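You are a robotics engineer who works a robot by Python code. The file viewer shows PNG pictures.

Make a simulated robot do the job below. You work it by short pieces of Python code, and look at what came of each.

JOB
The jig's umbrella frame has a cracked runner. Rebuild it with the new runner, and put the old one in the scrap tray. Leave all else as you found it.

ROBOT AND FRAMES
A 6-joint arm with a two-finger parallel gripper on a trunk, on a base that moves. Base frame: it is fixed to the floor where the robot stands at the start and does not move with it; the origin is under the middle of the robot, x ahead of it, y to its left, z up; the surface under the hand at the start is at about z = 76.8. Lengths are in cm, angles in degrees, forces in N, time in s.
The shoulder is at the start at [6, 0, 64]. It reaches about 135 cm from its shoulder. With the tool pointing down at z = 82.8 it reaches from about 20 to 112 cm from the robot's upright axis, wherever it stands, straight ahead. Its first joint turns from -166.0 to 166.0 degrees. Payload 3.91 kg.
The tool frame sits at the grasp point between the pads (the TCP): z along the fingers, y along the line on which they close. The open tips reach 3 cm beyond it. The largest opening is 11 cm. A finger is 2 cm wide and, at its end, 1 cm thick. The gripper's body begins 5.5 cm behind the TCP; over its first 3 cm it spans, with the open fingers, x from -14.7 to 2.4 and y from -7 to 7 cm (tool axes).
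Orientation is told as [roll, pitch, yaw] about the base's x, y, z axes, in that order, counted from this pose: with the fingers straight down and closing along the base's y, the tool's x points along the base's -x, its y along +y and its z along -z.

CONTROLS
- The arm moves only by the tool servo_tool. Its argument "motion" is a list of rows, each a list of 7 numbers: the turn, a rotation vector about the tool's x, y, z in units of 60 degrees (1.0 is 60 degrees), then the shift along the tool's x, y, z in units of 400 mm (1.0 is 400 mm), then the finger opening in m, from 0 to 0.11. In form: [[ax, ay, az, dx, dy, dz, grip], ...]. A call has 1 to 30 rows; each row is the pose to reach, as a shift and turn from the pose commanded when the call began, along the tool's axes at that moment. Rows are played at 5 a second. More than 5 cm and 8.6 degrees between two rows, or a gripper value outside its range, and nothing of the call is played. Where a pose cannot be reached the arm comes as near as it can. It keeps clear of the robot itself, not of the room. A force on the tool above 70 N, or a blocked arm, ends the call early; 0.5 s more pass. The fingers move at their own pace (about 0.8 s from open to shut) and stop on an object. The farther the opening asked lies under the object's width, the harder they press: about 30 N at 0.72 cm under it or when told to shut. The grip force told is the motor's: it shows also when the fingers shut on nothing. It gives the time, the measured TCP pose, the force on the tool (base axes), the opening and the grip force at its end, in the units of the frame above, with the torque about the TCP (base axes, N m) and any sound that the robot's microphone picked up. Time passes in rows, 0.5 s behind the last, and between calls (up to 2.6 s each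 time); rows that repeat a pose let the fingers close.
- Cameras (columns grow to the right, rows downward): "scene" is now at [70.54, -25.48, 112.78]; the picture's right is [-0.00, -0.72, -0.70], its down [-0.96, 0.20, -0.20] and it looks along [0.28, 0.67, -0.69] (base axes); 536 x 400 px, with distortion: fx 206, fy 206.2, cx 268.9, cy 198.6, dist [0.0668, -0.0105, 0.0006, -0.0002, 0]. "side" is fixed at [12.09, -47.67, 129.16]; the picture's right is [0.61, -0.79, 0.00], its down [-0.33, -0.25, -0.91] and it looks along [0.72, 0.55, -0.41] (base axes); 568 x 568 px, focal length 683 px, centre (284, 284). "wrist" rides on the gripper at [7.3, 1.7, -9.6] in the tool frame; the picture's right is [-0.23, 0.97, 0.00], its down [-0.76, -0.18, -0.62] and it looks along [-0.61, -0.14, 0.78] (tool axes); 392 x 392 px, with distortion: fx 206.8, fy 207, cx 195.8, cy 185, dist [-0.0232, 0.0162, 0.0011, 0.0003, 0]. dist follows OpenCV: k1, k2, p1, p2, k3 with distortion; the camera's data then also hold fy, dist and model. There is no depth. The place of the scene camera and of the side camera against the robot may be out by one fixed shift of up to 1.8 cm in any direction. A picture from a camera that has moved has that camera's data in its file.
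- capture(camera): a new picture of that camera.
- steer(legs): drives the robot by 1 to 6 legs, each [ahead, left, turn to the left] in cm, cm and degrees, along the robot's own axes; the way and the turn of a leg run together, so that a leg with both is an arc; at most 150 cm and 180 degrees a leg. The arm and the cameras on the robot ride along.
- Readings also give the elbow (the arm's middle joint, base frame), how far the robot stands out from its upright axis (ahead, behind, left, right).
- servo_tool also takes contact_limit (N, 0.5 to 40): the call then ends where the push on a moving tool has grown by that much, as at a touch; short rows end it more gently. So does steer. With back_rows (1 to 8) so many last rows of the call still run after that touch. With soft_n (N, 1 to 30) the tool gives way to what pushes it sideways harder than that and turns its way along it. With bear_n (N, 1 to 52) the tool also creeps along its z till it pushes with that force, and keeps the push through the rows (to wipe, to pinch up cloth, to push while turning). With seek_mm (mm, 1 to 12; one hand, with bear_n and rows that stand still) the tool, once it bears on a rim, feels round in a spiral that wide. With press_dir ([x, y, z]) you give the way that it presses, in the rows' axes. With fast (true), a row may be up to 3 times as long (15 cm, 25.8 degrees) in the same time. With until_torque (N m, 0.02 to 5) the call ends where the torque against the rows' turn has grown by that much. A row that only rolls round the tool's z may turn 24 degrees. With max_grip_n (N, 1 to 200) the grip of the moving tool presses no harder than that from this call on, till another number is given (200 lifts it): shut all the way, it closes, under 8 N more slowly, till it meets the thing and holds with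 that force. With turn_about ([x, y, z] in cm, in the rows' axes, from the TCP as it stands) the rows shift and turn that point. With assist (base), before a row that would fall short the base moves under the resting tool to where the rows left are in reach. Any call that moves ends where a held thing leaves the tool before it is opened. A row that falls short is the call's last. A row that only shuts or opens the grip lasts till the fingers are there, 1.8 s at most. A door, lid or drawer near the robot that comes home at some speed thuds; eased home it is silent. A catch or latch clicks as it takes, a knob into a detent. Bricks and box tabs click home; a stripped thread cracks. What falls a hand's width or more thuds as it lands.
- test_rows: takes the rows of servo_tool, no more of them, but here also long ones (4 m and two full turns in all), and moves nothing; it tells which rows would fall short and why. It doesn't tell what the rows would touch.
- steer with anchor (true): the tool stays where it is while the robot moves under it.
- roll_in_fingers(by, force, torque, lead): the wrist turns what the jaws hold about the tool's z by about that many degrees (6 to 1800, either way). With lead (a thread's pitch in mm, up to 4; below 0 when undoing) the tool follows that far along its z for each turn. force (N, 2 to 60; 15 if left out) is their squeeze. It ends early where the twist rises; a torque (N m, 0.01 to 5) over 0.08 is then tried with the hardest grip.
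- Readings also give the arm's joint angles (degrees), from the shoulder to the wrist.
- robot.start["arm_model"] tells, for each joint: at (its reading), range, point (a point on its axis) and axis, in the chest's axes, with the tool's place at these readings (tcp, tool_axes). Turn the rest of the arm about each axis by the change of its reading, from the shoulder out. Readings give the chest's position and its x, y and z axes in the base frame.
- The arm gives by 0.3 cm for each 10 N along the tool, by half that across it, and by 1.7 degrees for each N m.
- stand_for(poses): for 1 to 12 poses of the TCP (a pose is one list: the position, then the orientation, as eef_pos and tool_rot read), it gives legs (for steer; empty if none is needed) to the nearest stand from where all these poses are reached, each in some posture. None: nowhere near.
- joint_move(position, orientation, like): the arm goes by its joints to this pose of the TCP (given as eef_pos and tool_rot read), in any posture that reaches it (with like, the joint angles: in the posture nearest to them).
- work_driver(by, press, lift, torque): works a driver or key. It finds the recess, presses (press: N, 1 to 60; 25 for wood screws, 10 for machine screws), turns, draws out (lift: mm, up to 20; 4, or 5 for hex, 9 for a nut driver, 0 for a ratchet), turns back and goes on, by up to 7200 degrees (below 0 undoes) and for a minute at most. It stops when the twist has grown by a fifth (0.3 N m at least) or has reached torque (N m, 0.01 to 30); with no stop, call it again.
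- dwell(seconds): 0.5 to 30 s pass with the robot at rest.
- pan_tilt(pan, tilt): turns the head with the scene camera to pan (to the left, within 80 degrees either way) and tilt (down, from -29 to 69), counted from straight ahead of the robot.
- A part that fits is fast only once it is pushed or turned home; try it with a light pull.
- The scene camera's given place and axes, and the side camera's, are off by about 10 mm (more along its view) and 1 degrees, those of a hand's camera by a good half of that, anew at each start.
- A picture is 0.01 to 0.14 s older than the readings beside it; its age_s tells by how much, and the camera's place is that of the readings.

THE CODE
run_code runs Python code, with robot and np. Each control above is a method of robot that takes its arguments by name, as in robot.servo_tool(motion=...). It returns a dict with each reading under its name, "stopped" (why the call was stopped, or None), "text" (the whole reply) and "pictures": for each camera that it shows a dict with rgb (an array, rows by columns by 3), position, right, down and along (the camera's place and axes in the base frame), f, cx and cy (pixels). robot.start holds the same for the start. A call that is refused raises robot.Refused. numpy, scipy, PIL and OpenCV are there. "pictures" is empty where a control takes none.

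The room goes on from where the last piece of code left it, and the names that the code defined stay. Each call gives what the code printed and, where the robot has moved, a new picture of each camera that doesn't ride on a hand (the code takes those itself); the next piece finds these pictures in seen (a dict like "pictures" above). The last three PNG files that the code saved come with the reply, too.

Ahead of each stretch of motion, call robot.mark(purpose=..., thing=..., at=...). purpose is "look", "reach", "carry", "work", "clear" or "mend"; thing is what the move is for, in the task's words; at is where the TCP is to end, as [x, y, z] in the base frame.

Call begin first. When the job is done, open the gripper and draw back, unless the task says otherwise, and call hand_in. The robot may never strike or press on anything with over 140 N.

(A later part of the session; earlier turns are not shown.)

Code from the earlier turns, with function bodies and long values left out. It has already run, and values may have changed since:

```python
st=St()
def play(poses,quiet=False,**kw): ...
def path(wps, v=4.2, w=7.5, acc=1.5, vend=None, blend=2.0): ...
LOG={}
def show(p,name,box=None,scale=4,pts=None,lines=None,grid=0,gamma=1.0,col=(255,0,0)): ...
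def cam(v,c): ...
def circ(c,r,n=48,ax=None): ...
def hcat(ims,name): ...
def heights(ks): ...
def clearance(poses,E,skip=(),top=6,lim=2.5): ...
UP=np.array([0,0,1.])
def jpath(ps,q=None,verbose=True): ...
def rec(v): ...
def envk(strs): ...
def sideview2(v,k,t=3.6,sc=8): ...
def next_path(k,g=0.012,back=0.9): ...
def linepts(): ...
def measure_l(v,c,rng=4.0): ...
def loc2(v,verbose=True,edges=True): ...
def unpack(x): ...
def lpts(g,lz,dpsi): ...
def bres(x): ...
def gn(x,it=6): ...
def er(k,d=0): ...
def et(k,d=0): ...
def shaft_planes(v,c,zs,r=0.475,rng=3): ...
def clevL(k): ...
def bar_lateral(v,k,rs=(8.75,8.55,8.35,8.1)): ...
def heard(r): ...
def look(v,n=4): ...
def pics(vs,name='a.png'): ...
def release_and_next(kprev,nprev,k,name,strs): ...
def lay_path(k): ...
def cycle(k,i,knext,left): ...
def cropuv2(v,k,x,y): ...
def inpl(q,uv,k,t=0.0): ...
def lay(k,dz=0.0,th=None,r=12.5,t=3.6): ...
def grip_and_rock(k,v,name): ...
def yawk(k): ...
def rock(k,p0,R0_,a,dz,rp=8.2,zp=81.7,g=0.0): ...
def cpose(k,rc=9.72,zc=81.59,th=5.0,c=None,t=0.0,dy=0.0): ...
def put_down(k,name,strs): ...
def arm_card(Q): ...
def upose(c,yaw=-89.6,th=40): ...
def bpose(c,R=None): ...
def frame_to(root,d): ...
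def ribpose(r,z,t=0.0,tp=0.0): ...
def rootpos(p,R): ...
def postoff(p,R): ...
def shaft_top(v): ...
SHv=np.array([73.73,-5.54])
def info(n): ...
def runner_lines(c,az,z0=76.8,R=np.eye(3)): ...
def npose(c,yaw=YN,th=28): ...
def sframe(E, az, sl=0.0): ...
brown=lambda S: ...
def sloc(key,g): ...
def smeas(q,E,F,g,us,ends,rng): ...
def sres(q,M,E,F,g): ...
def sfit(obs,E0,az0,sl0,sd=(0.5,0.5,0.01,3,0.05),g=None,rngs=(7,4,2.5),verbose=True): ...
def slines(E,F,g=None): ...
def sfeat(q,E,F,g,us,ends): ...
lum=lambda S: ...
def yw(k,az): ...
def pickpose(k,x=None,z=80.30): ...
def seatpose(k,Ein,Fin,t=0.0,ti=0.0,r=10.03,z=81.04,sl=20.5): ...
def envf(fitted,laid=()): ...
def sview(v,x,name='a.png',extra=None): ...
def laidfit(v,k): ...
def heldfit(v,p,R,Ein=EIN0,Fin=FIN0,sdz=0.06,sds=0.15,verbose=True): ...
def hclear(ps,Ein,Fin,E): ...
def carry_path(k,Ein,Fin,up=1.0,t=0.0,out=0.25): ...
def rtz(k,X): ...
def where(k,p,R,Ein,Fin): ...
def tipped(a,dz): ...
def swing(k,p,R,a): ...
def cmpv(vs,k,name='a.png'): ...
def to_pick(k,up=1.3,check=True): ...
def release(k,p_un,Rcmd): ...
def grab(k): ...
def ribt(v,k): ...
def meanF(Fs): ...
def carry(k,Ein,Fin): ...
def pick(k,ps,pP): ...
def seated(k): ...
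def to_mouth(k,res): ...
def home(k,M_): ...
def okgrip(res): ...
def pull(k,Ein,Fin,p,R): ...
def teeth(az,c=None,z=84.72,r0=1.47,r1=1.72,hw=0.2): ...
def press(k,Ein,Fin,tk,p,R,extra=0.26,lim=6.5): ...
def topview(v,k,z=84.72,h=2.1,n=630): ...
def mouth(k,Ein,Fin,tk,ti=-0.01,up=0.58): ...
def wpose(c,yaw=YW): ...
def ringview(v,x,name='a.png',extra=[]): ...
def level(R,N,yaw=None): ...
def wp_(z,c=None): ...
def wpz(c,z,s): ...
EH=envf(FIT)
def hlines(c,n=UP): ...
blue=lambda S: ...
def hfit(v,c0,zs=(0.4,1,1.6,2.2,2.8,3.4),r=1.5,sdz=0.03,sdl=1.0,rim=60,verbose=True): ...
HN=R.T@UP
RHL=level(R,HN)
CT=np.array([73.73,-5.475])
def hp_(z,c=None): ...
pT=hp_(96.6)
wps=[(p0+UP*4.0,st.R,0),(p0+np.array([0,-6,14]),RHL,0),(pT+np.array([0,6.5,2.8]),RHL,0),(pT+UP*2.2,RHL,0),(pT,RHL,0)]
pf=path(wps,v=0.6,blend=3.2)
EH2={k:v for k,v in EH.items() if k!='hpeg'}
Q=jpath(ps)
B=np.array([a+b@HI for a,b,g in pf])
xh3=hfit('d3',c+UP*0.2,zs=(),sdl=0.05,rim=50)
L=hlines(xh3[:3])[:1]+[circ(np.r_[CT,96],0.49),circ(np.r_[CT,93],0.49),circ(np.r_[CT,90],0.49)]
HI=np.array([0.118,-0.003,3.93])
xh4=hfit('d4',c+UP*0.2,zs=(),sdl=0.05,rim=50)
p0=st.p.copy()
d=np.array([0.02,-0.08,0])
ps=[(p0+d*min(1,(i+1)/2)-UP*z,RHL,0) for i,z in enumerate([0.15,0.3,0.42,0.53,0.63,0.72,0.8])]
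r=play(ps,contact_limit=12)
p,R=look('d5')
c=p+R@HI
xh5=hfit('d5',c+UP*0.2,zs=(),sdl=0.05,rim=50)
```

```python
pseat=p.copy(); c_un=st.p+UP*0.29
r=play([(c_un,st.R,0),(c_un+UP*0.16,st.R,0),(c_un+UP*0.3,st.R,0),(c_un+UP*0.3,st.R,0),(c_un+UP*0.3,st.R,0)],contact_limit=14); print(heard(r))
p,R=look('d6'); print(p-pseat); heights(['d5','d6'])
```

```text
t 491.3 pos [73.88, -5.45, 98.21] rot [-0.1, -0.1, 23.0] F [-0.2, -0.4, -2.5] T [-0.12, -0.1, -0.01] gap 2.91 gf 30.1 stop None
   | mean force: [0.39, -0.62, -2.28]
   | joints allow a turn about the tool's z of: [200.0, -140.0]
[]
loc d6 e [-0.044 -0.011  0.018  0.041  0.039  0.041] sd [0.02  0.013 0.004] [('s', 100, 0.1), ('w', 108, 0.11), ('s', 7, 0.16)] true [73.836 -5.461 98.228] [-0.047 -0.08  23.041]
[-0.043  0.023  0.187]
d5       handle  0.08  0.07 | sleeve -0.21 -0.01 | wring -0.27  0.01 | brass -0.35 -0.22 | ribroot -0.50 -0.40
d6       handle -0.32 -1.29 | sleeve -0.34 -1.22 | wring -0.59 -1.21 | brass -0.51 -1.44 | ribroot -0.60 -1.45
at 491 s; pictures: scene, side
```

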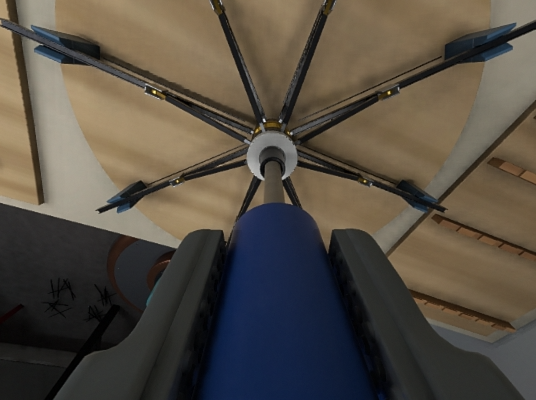

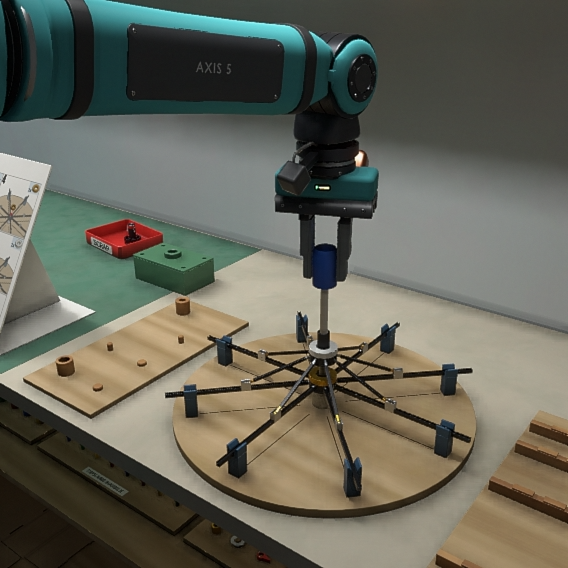

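```python
p0=st.p.copy()
r=play([(p0-UP*0.18,st.R,0),(p0-UP*0.36,st.R,0)],contact_limit=9); print(heard(r))
pE=pseat+np.array([-3,-2,14])
robot.mark(purpose='clear',thing='handle',at=[float(x) for x in pE])
r=play([(st.p,st.R,0.05)]); print(heard(r))
p0=st.p.copy()
r=play(path([(p0+UP*7,st.R,0.06),(p0+np.array([-3,-2,14]),st.R,0.08)],v=3.5,acc=1.0,vend=0.8,blend=2)); print(heard(r))
p,R=look('z0'); heights(['hhover','d5','z0'])
S_start=robot.start['pictures']['side']
hcat([show(S_start,None,scale=1.7),show(LOG['z0']['side'],None,scale=1.7)],'a.png')
hcat([show(S_start,None,box=(260,230,400,440),scale=6,gamma=0.8),show(LOG['z0']['side'],None,box=(260,230,400,440),scale=6,gamma=0.8)],'b.png')
hcat([show(LOG['z0']['scene'],None,scale=2),show(LOG['z0']['wrist'],None,scale=2)],'c.png')
```

```text
t 492.1 pos [73.76, -5.49, 97.96] rot [-0.2, -0.1, 23.0] F [1.2, -1.4, 1.2] T [-0.17, -0.07, 0.0] gap 2.91 gf 30.3 stop None
   | joints allow a turn about the tool's z of: [200.0, -140.0]
[]
t 492.7 pos [73.73, -5.47, 97.93] rot [0.3, -0.1, 23.0] F [-0.3, 0.4, 0.1] T [-0.03, 0.02, -0.02] gap 5.0 gf 0.1 stop None
   | mean force: [0.45, -0.04, 0.78]
   | joints allow a turn about the tool's z of: [200.0, -140.0]
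[]
t 494.9 pos [70.95, -7.54, 111.92] rot [0.4, -0.2, 23.0] F [-0.4, 0.0, 0.0] T [-0.01, 0.0, 0.02] gap 8.0 gf 0.1 stop None
   | joints allow a turn about the tool's z of: [200.0, -140.0]
[]
loc z0 e [-0.045  0.09  -0.016  0.079 -0.048  0.031] sd [0.044 0.02  0.007] [('s', 164, 0.15), ('w', 143, 0.18)] true [ 70.905  -7.45  111.904] [ 0.454 -0.276 23.031]
hhover   handle  0.00  0.00 | sleeve  0.00  0.00 | wring  0.00  0.00 | brass  0.00  0.00 | ribroot  0.00  0.00
d5       handle  0.08  0.07 | sleeve -0.21 -0.01 | wring -0.27  0.01 | brass -0.35 -0.22 | ribroot -0.50 -0.40
z0       handle -0.53  0.04 | sleeve -0.50 -0.06 | wring -0.59 -0.01 | brass -0.44 -0.18 | ribroot -0.61 -0.27
at 495 s; pictures: scene, side, a.png, b.png, c.png
```

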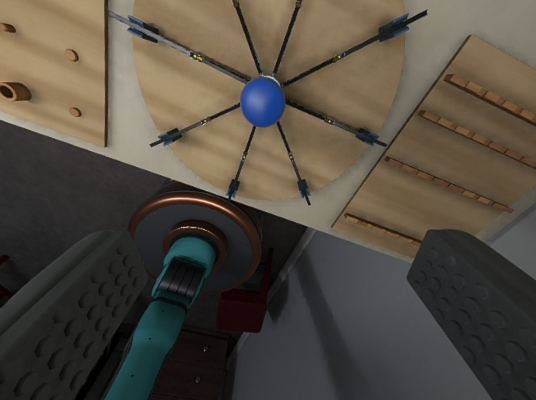

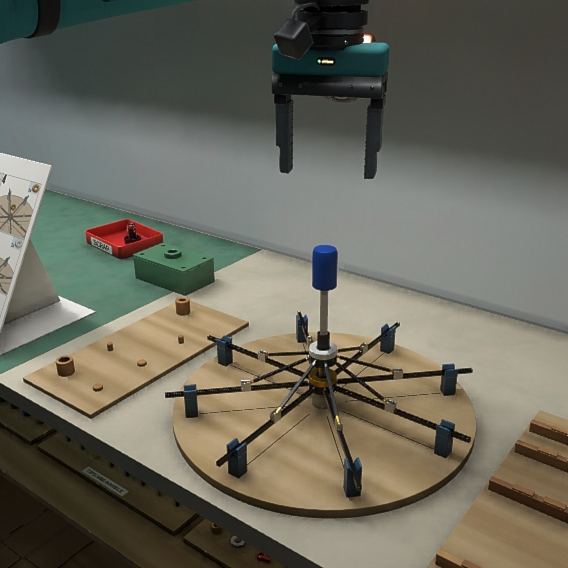

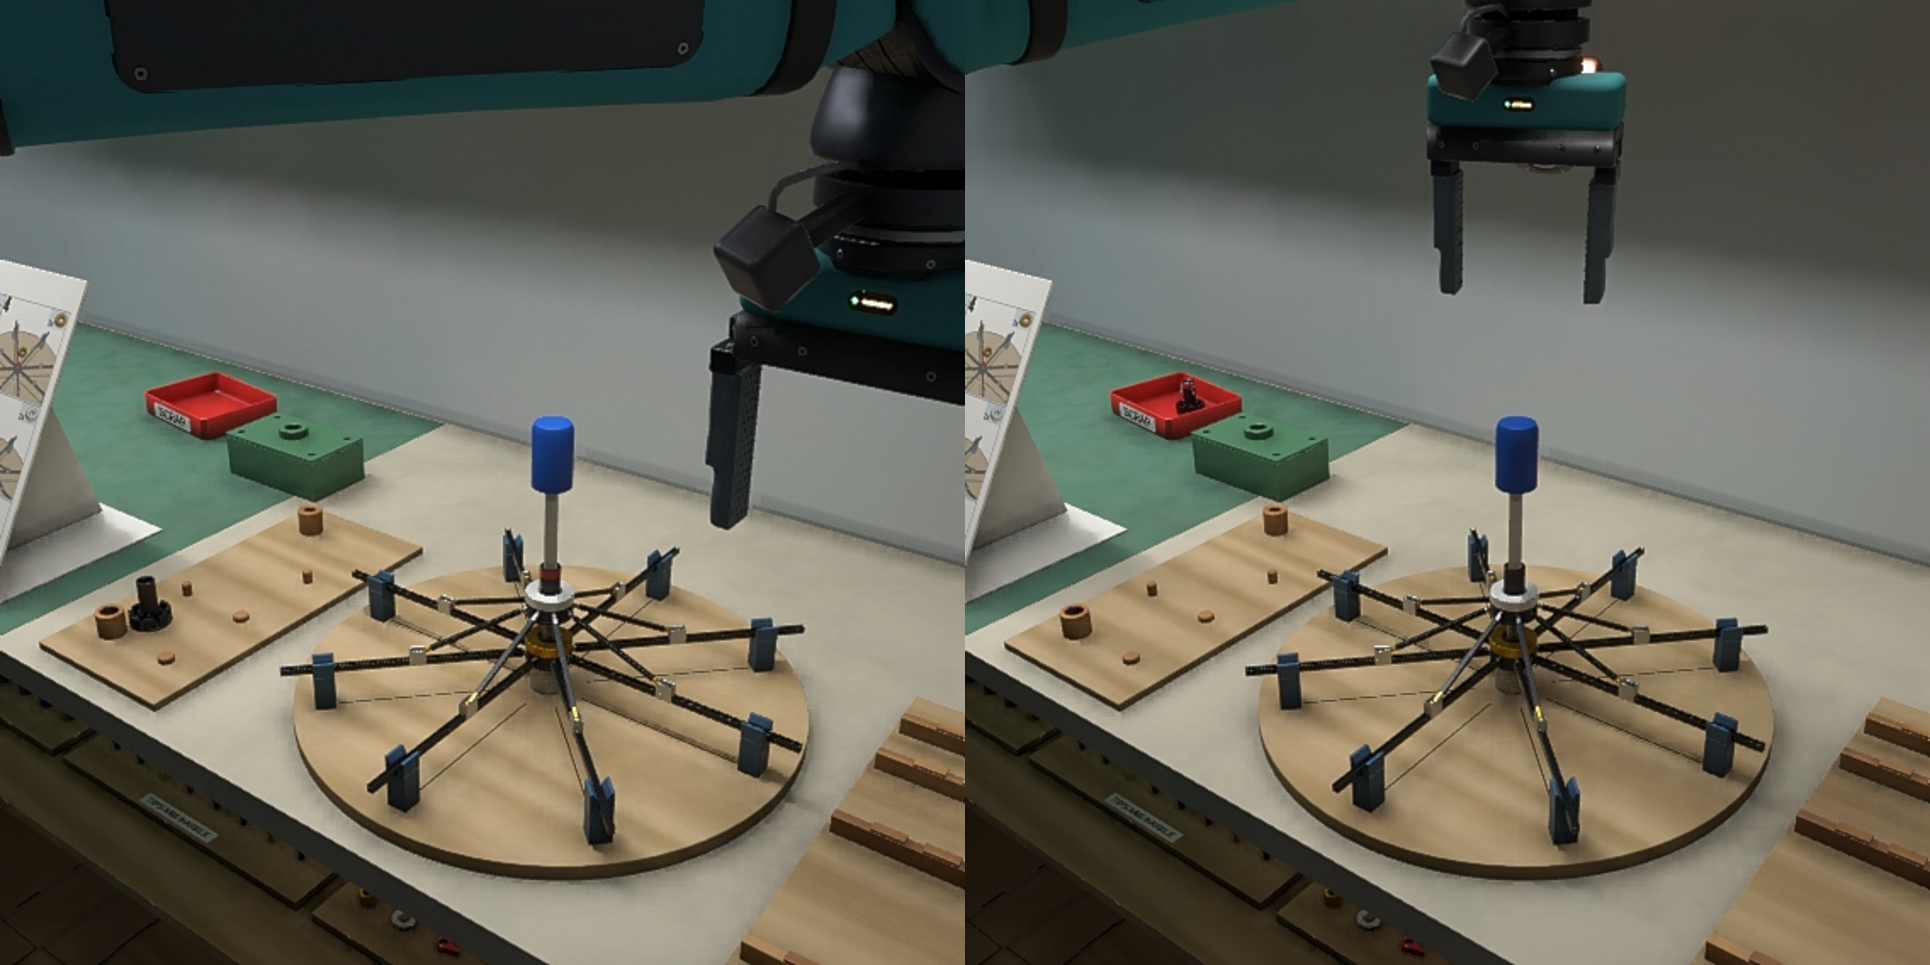

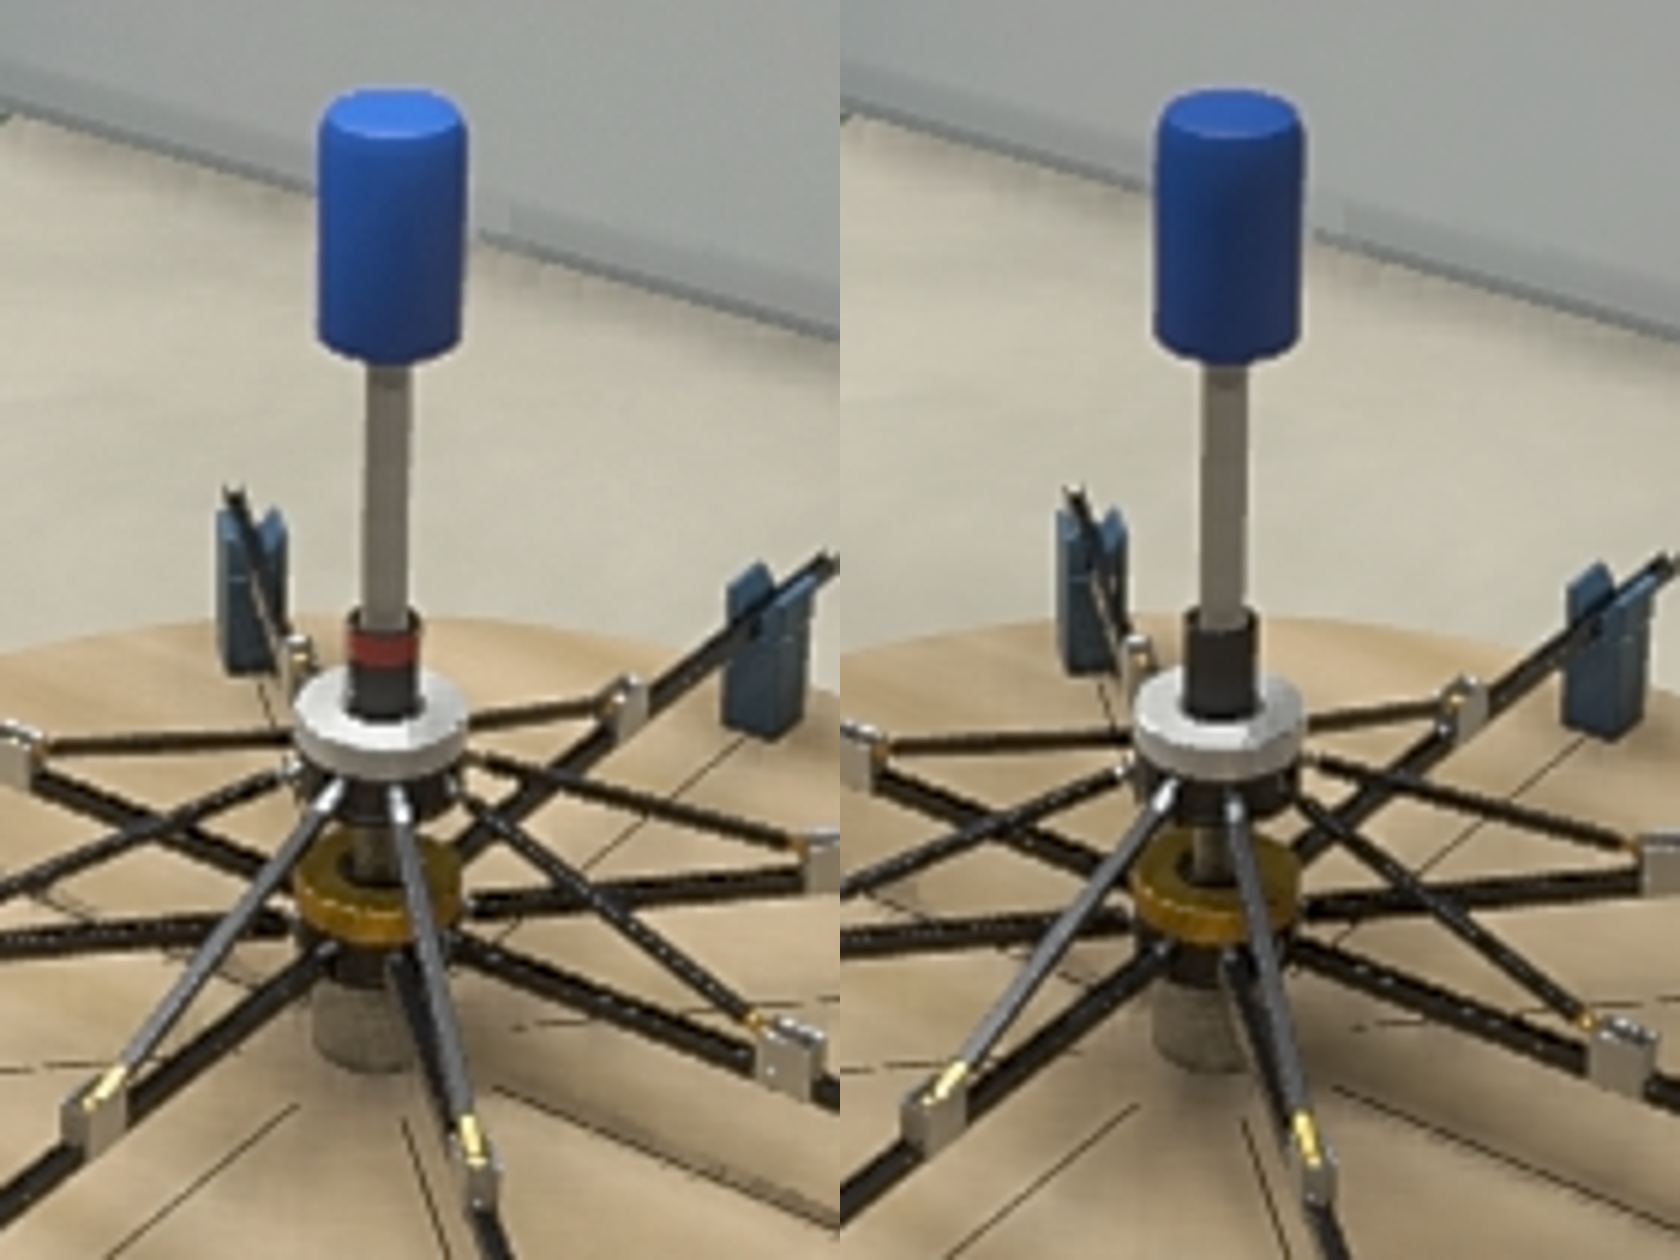

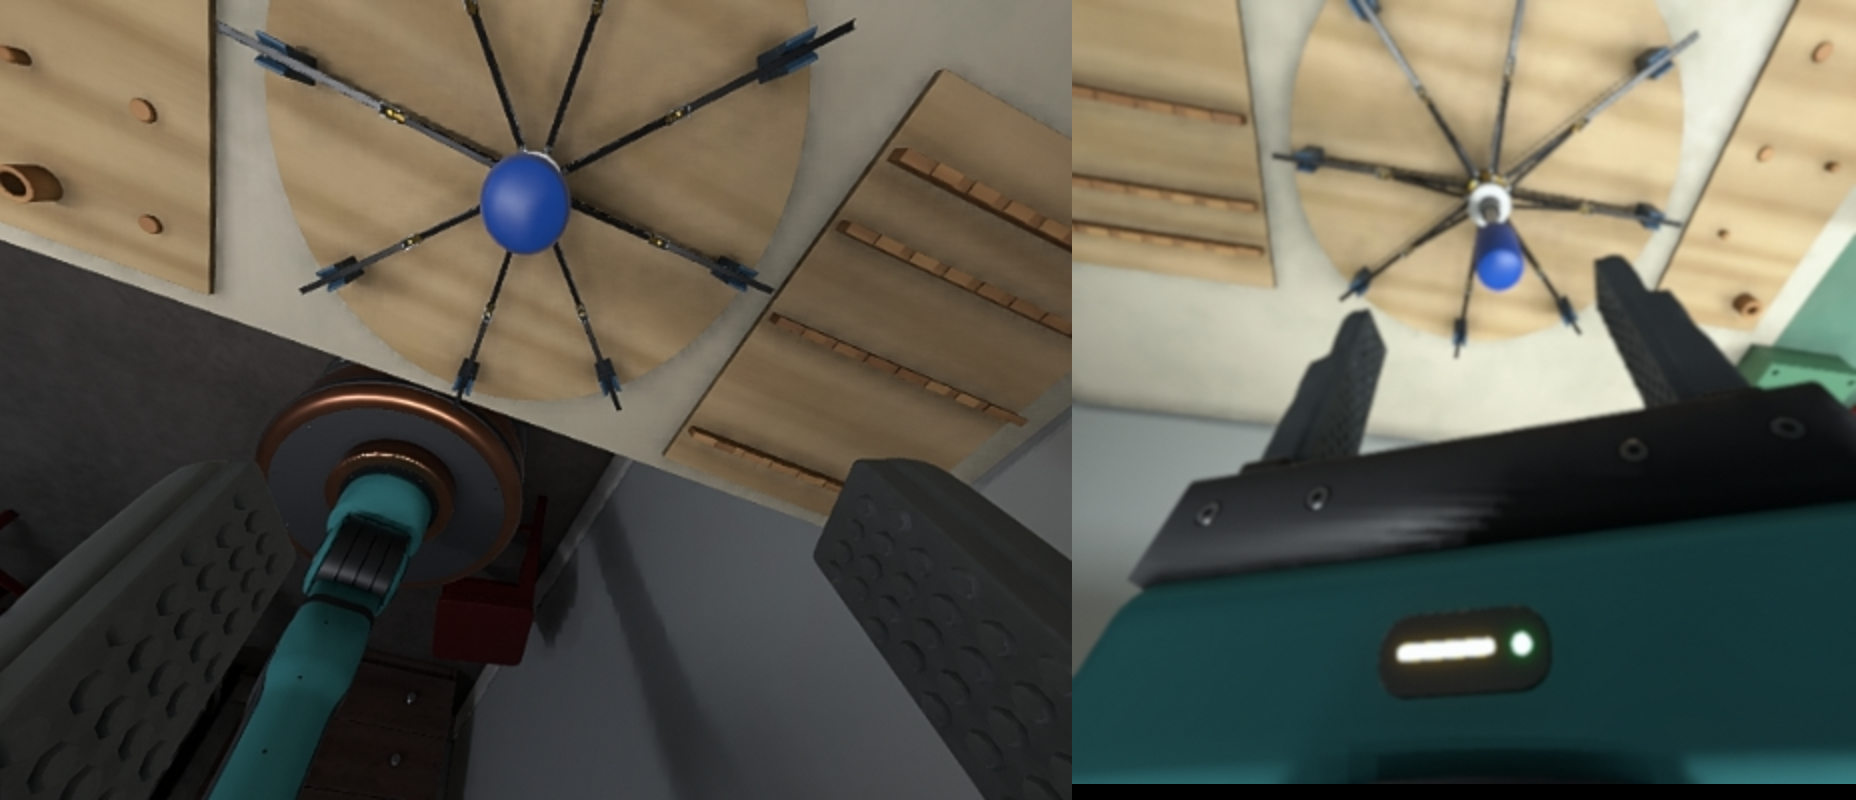

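Request:
hand_in()

```text
Handed in.
```

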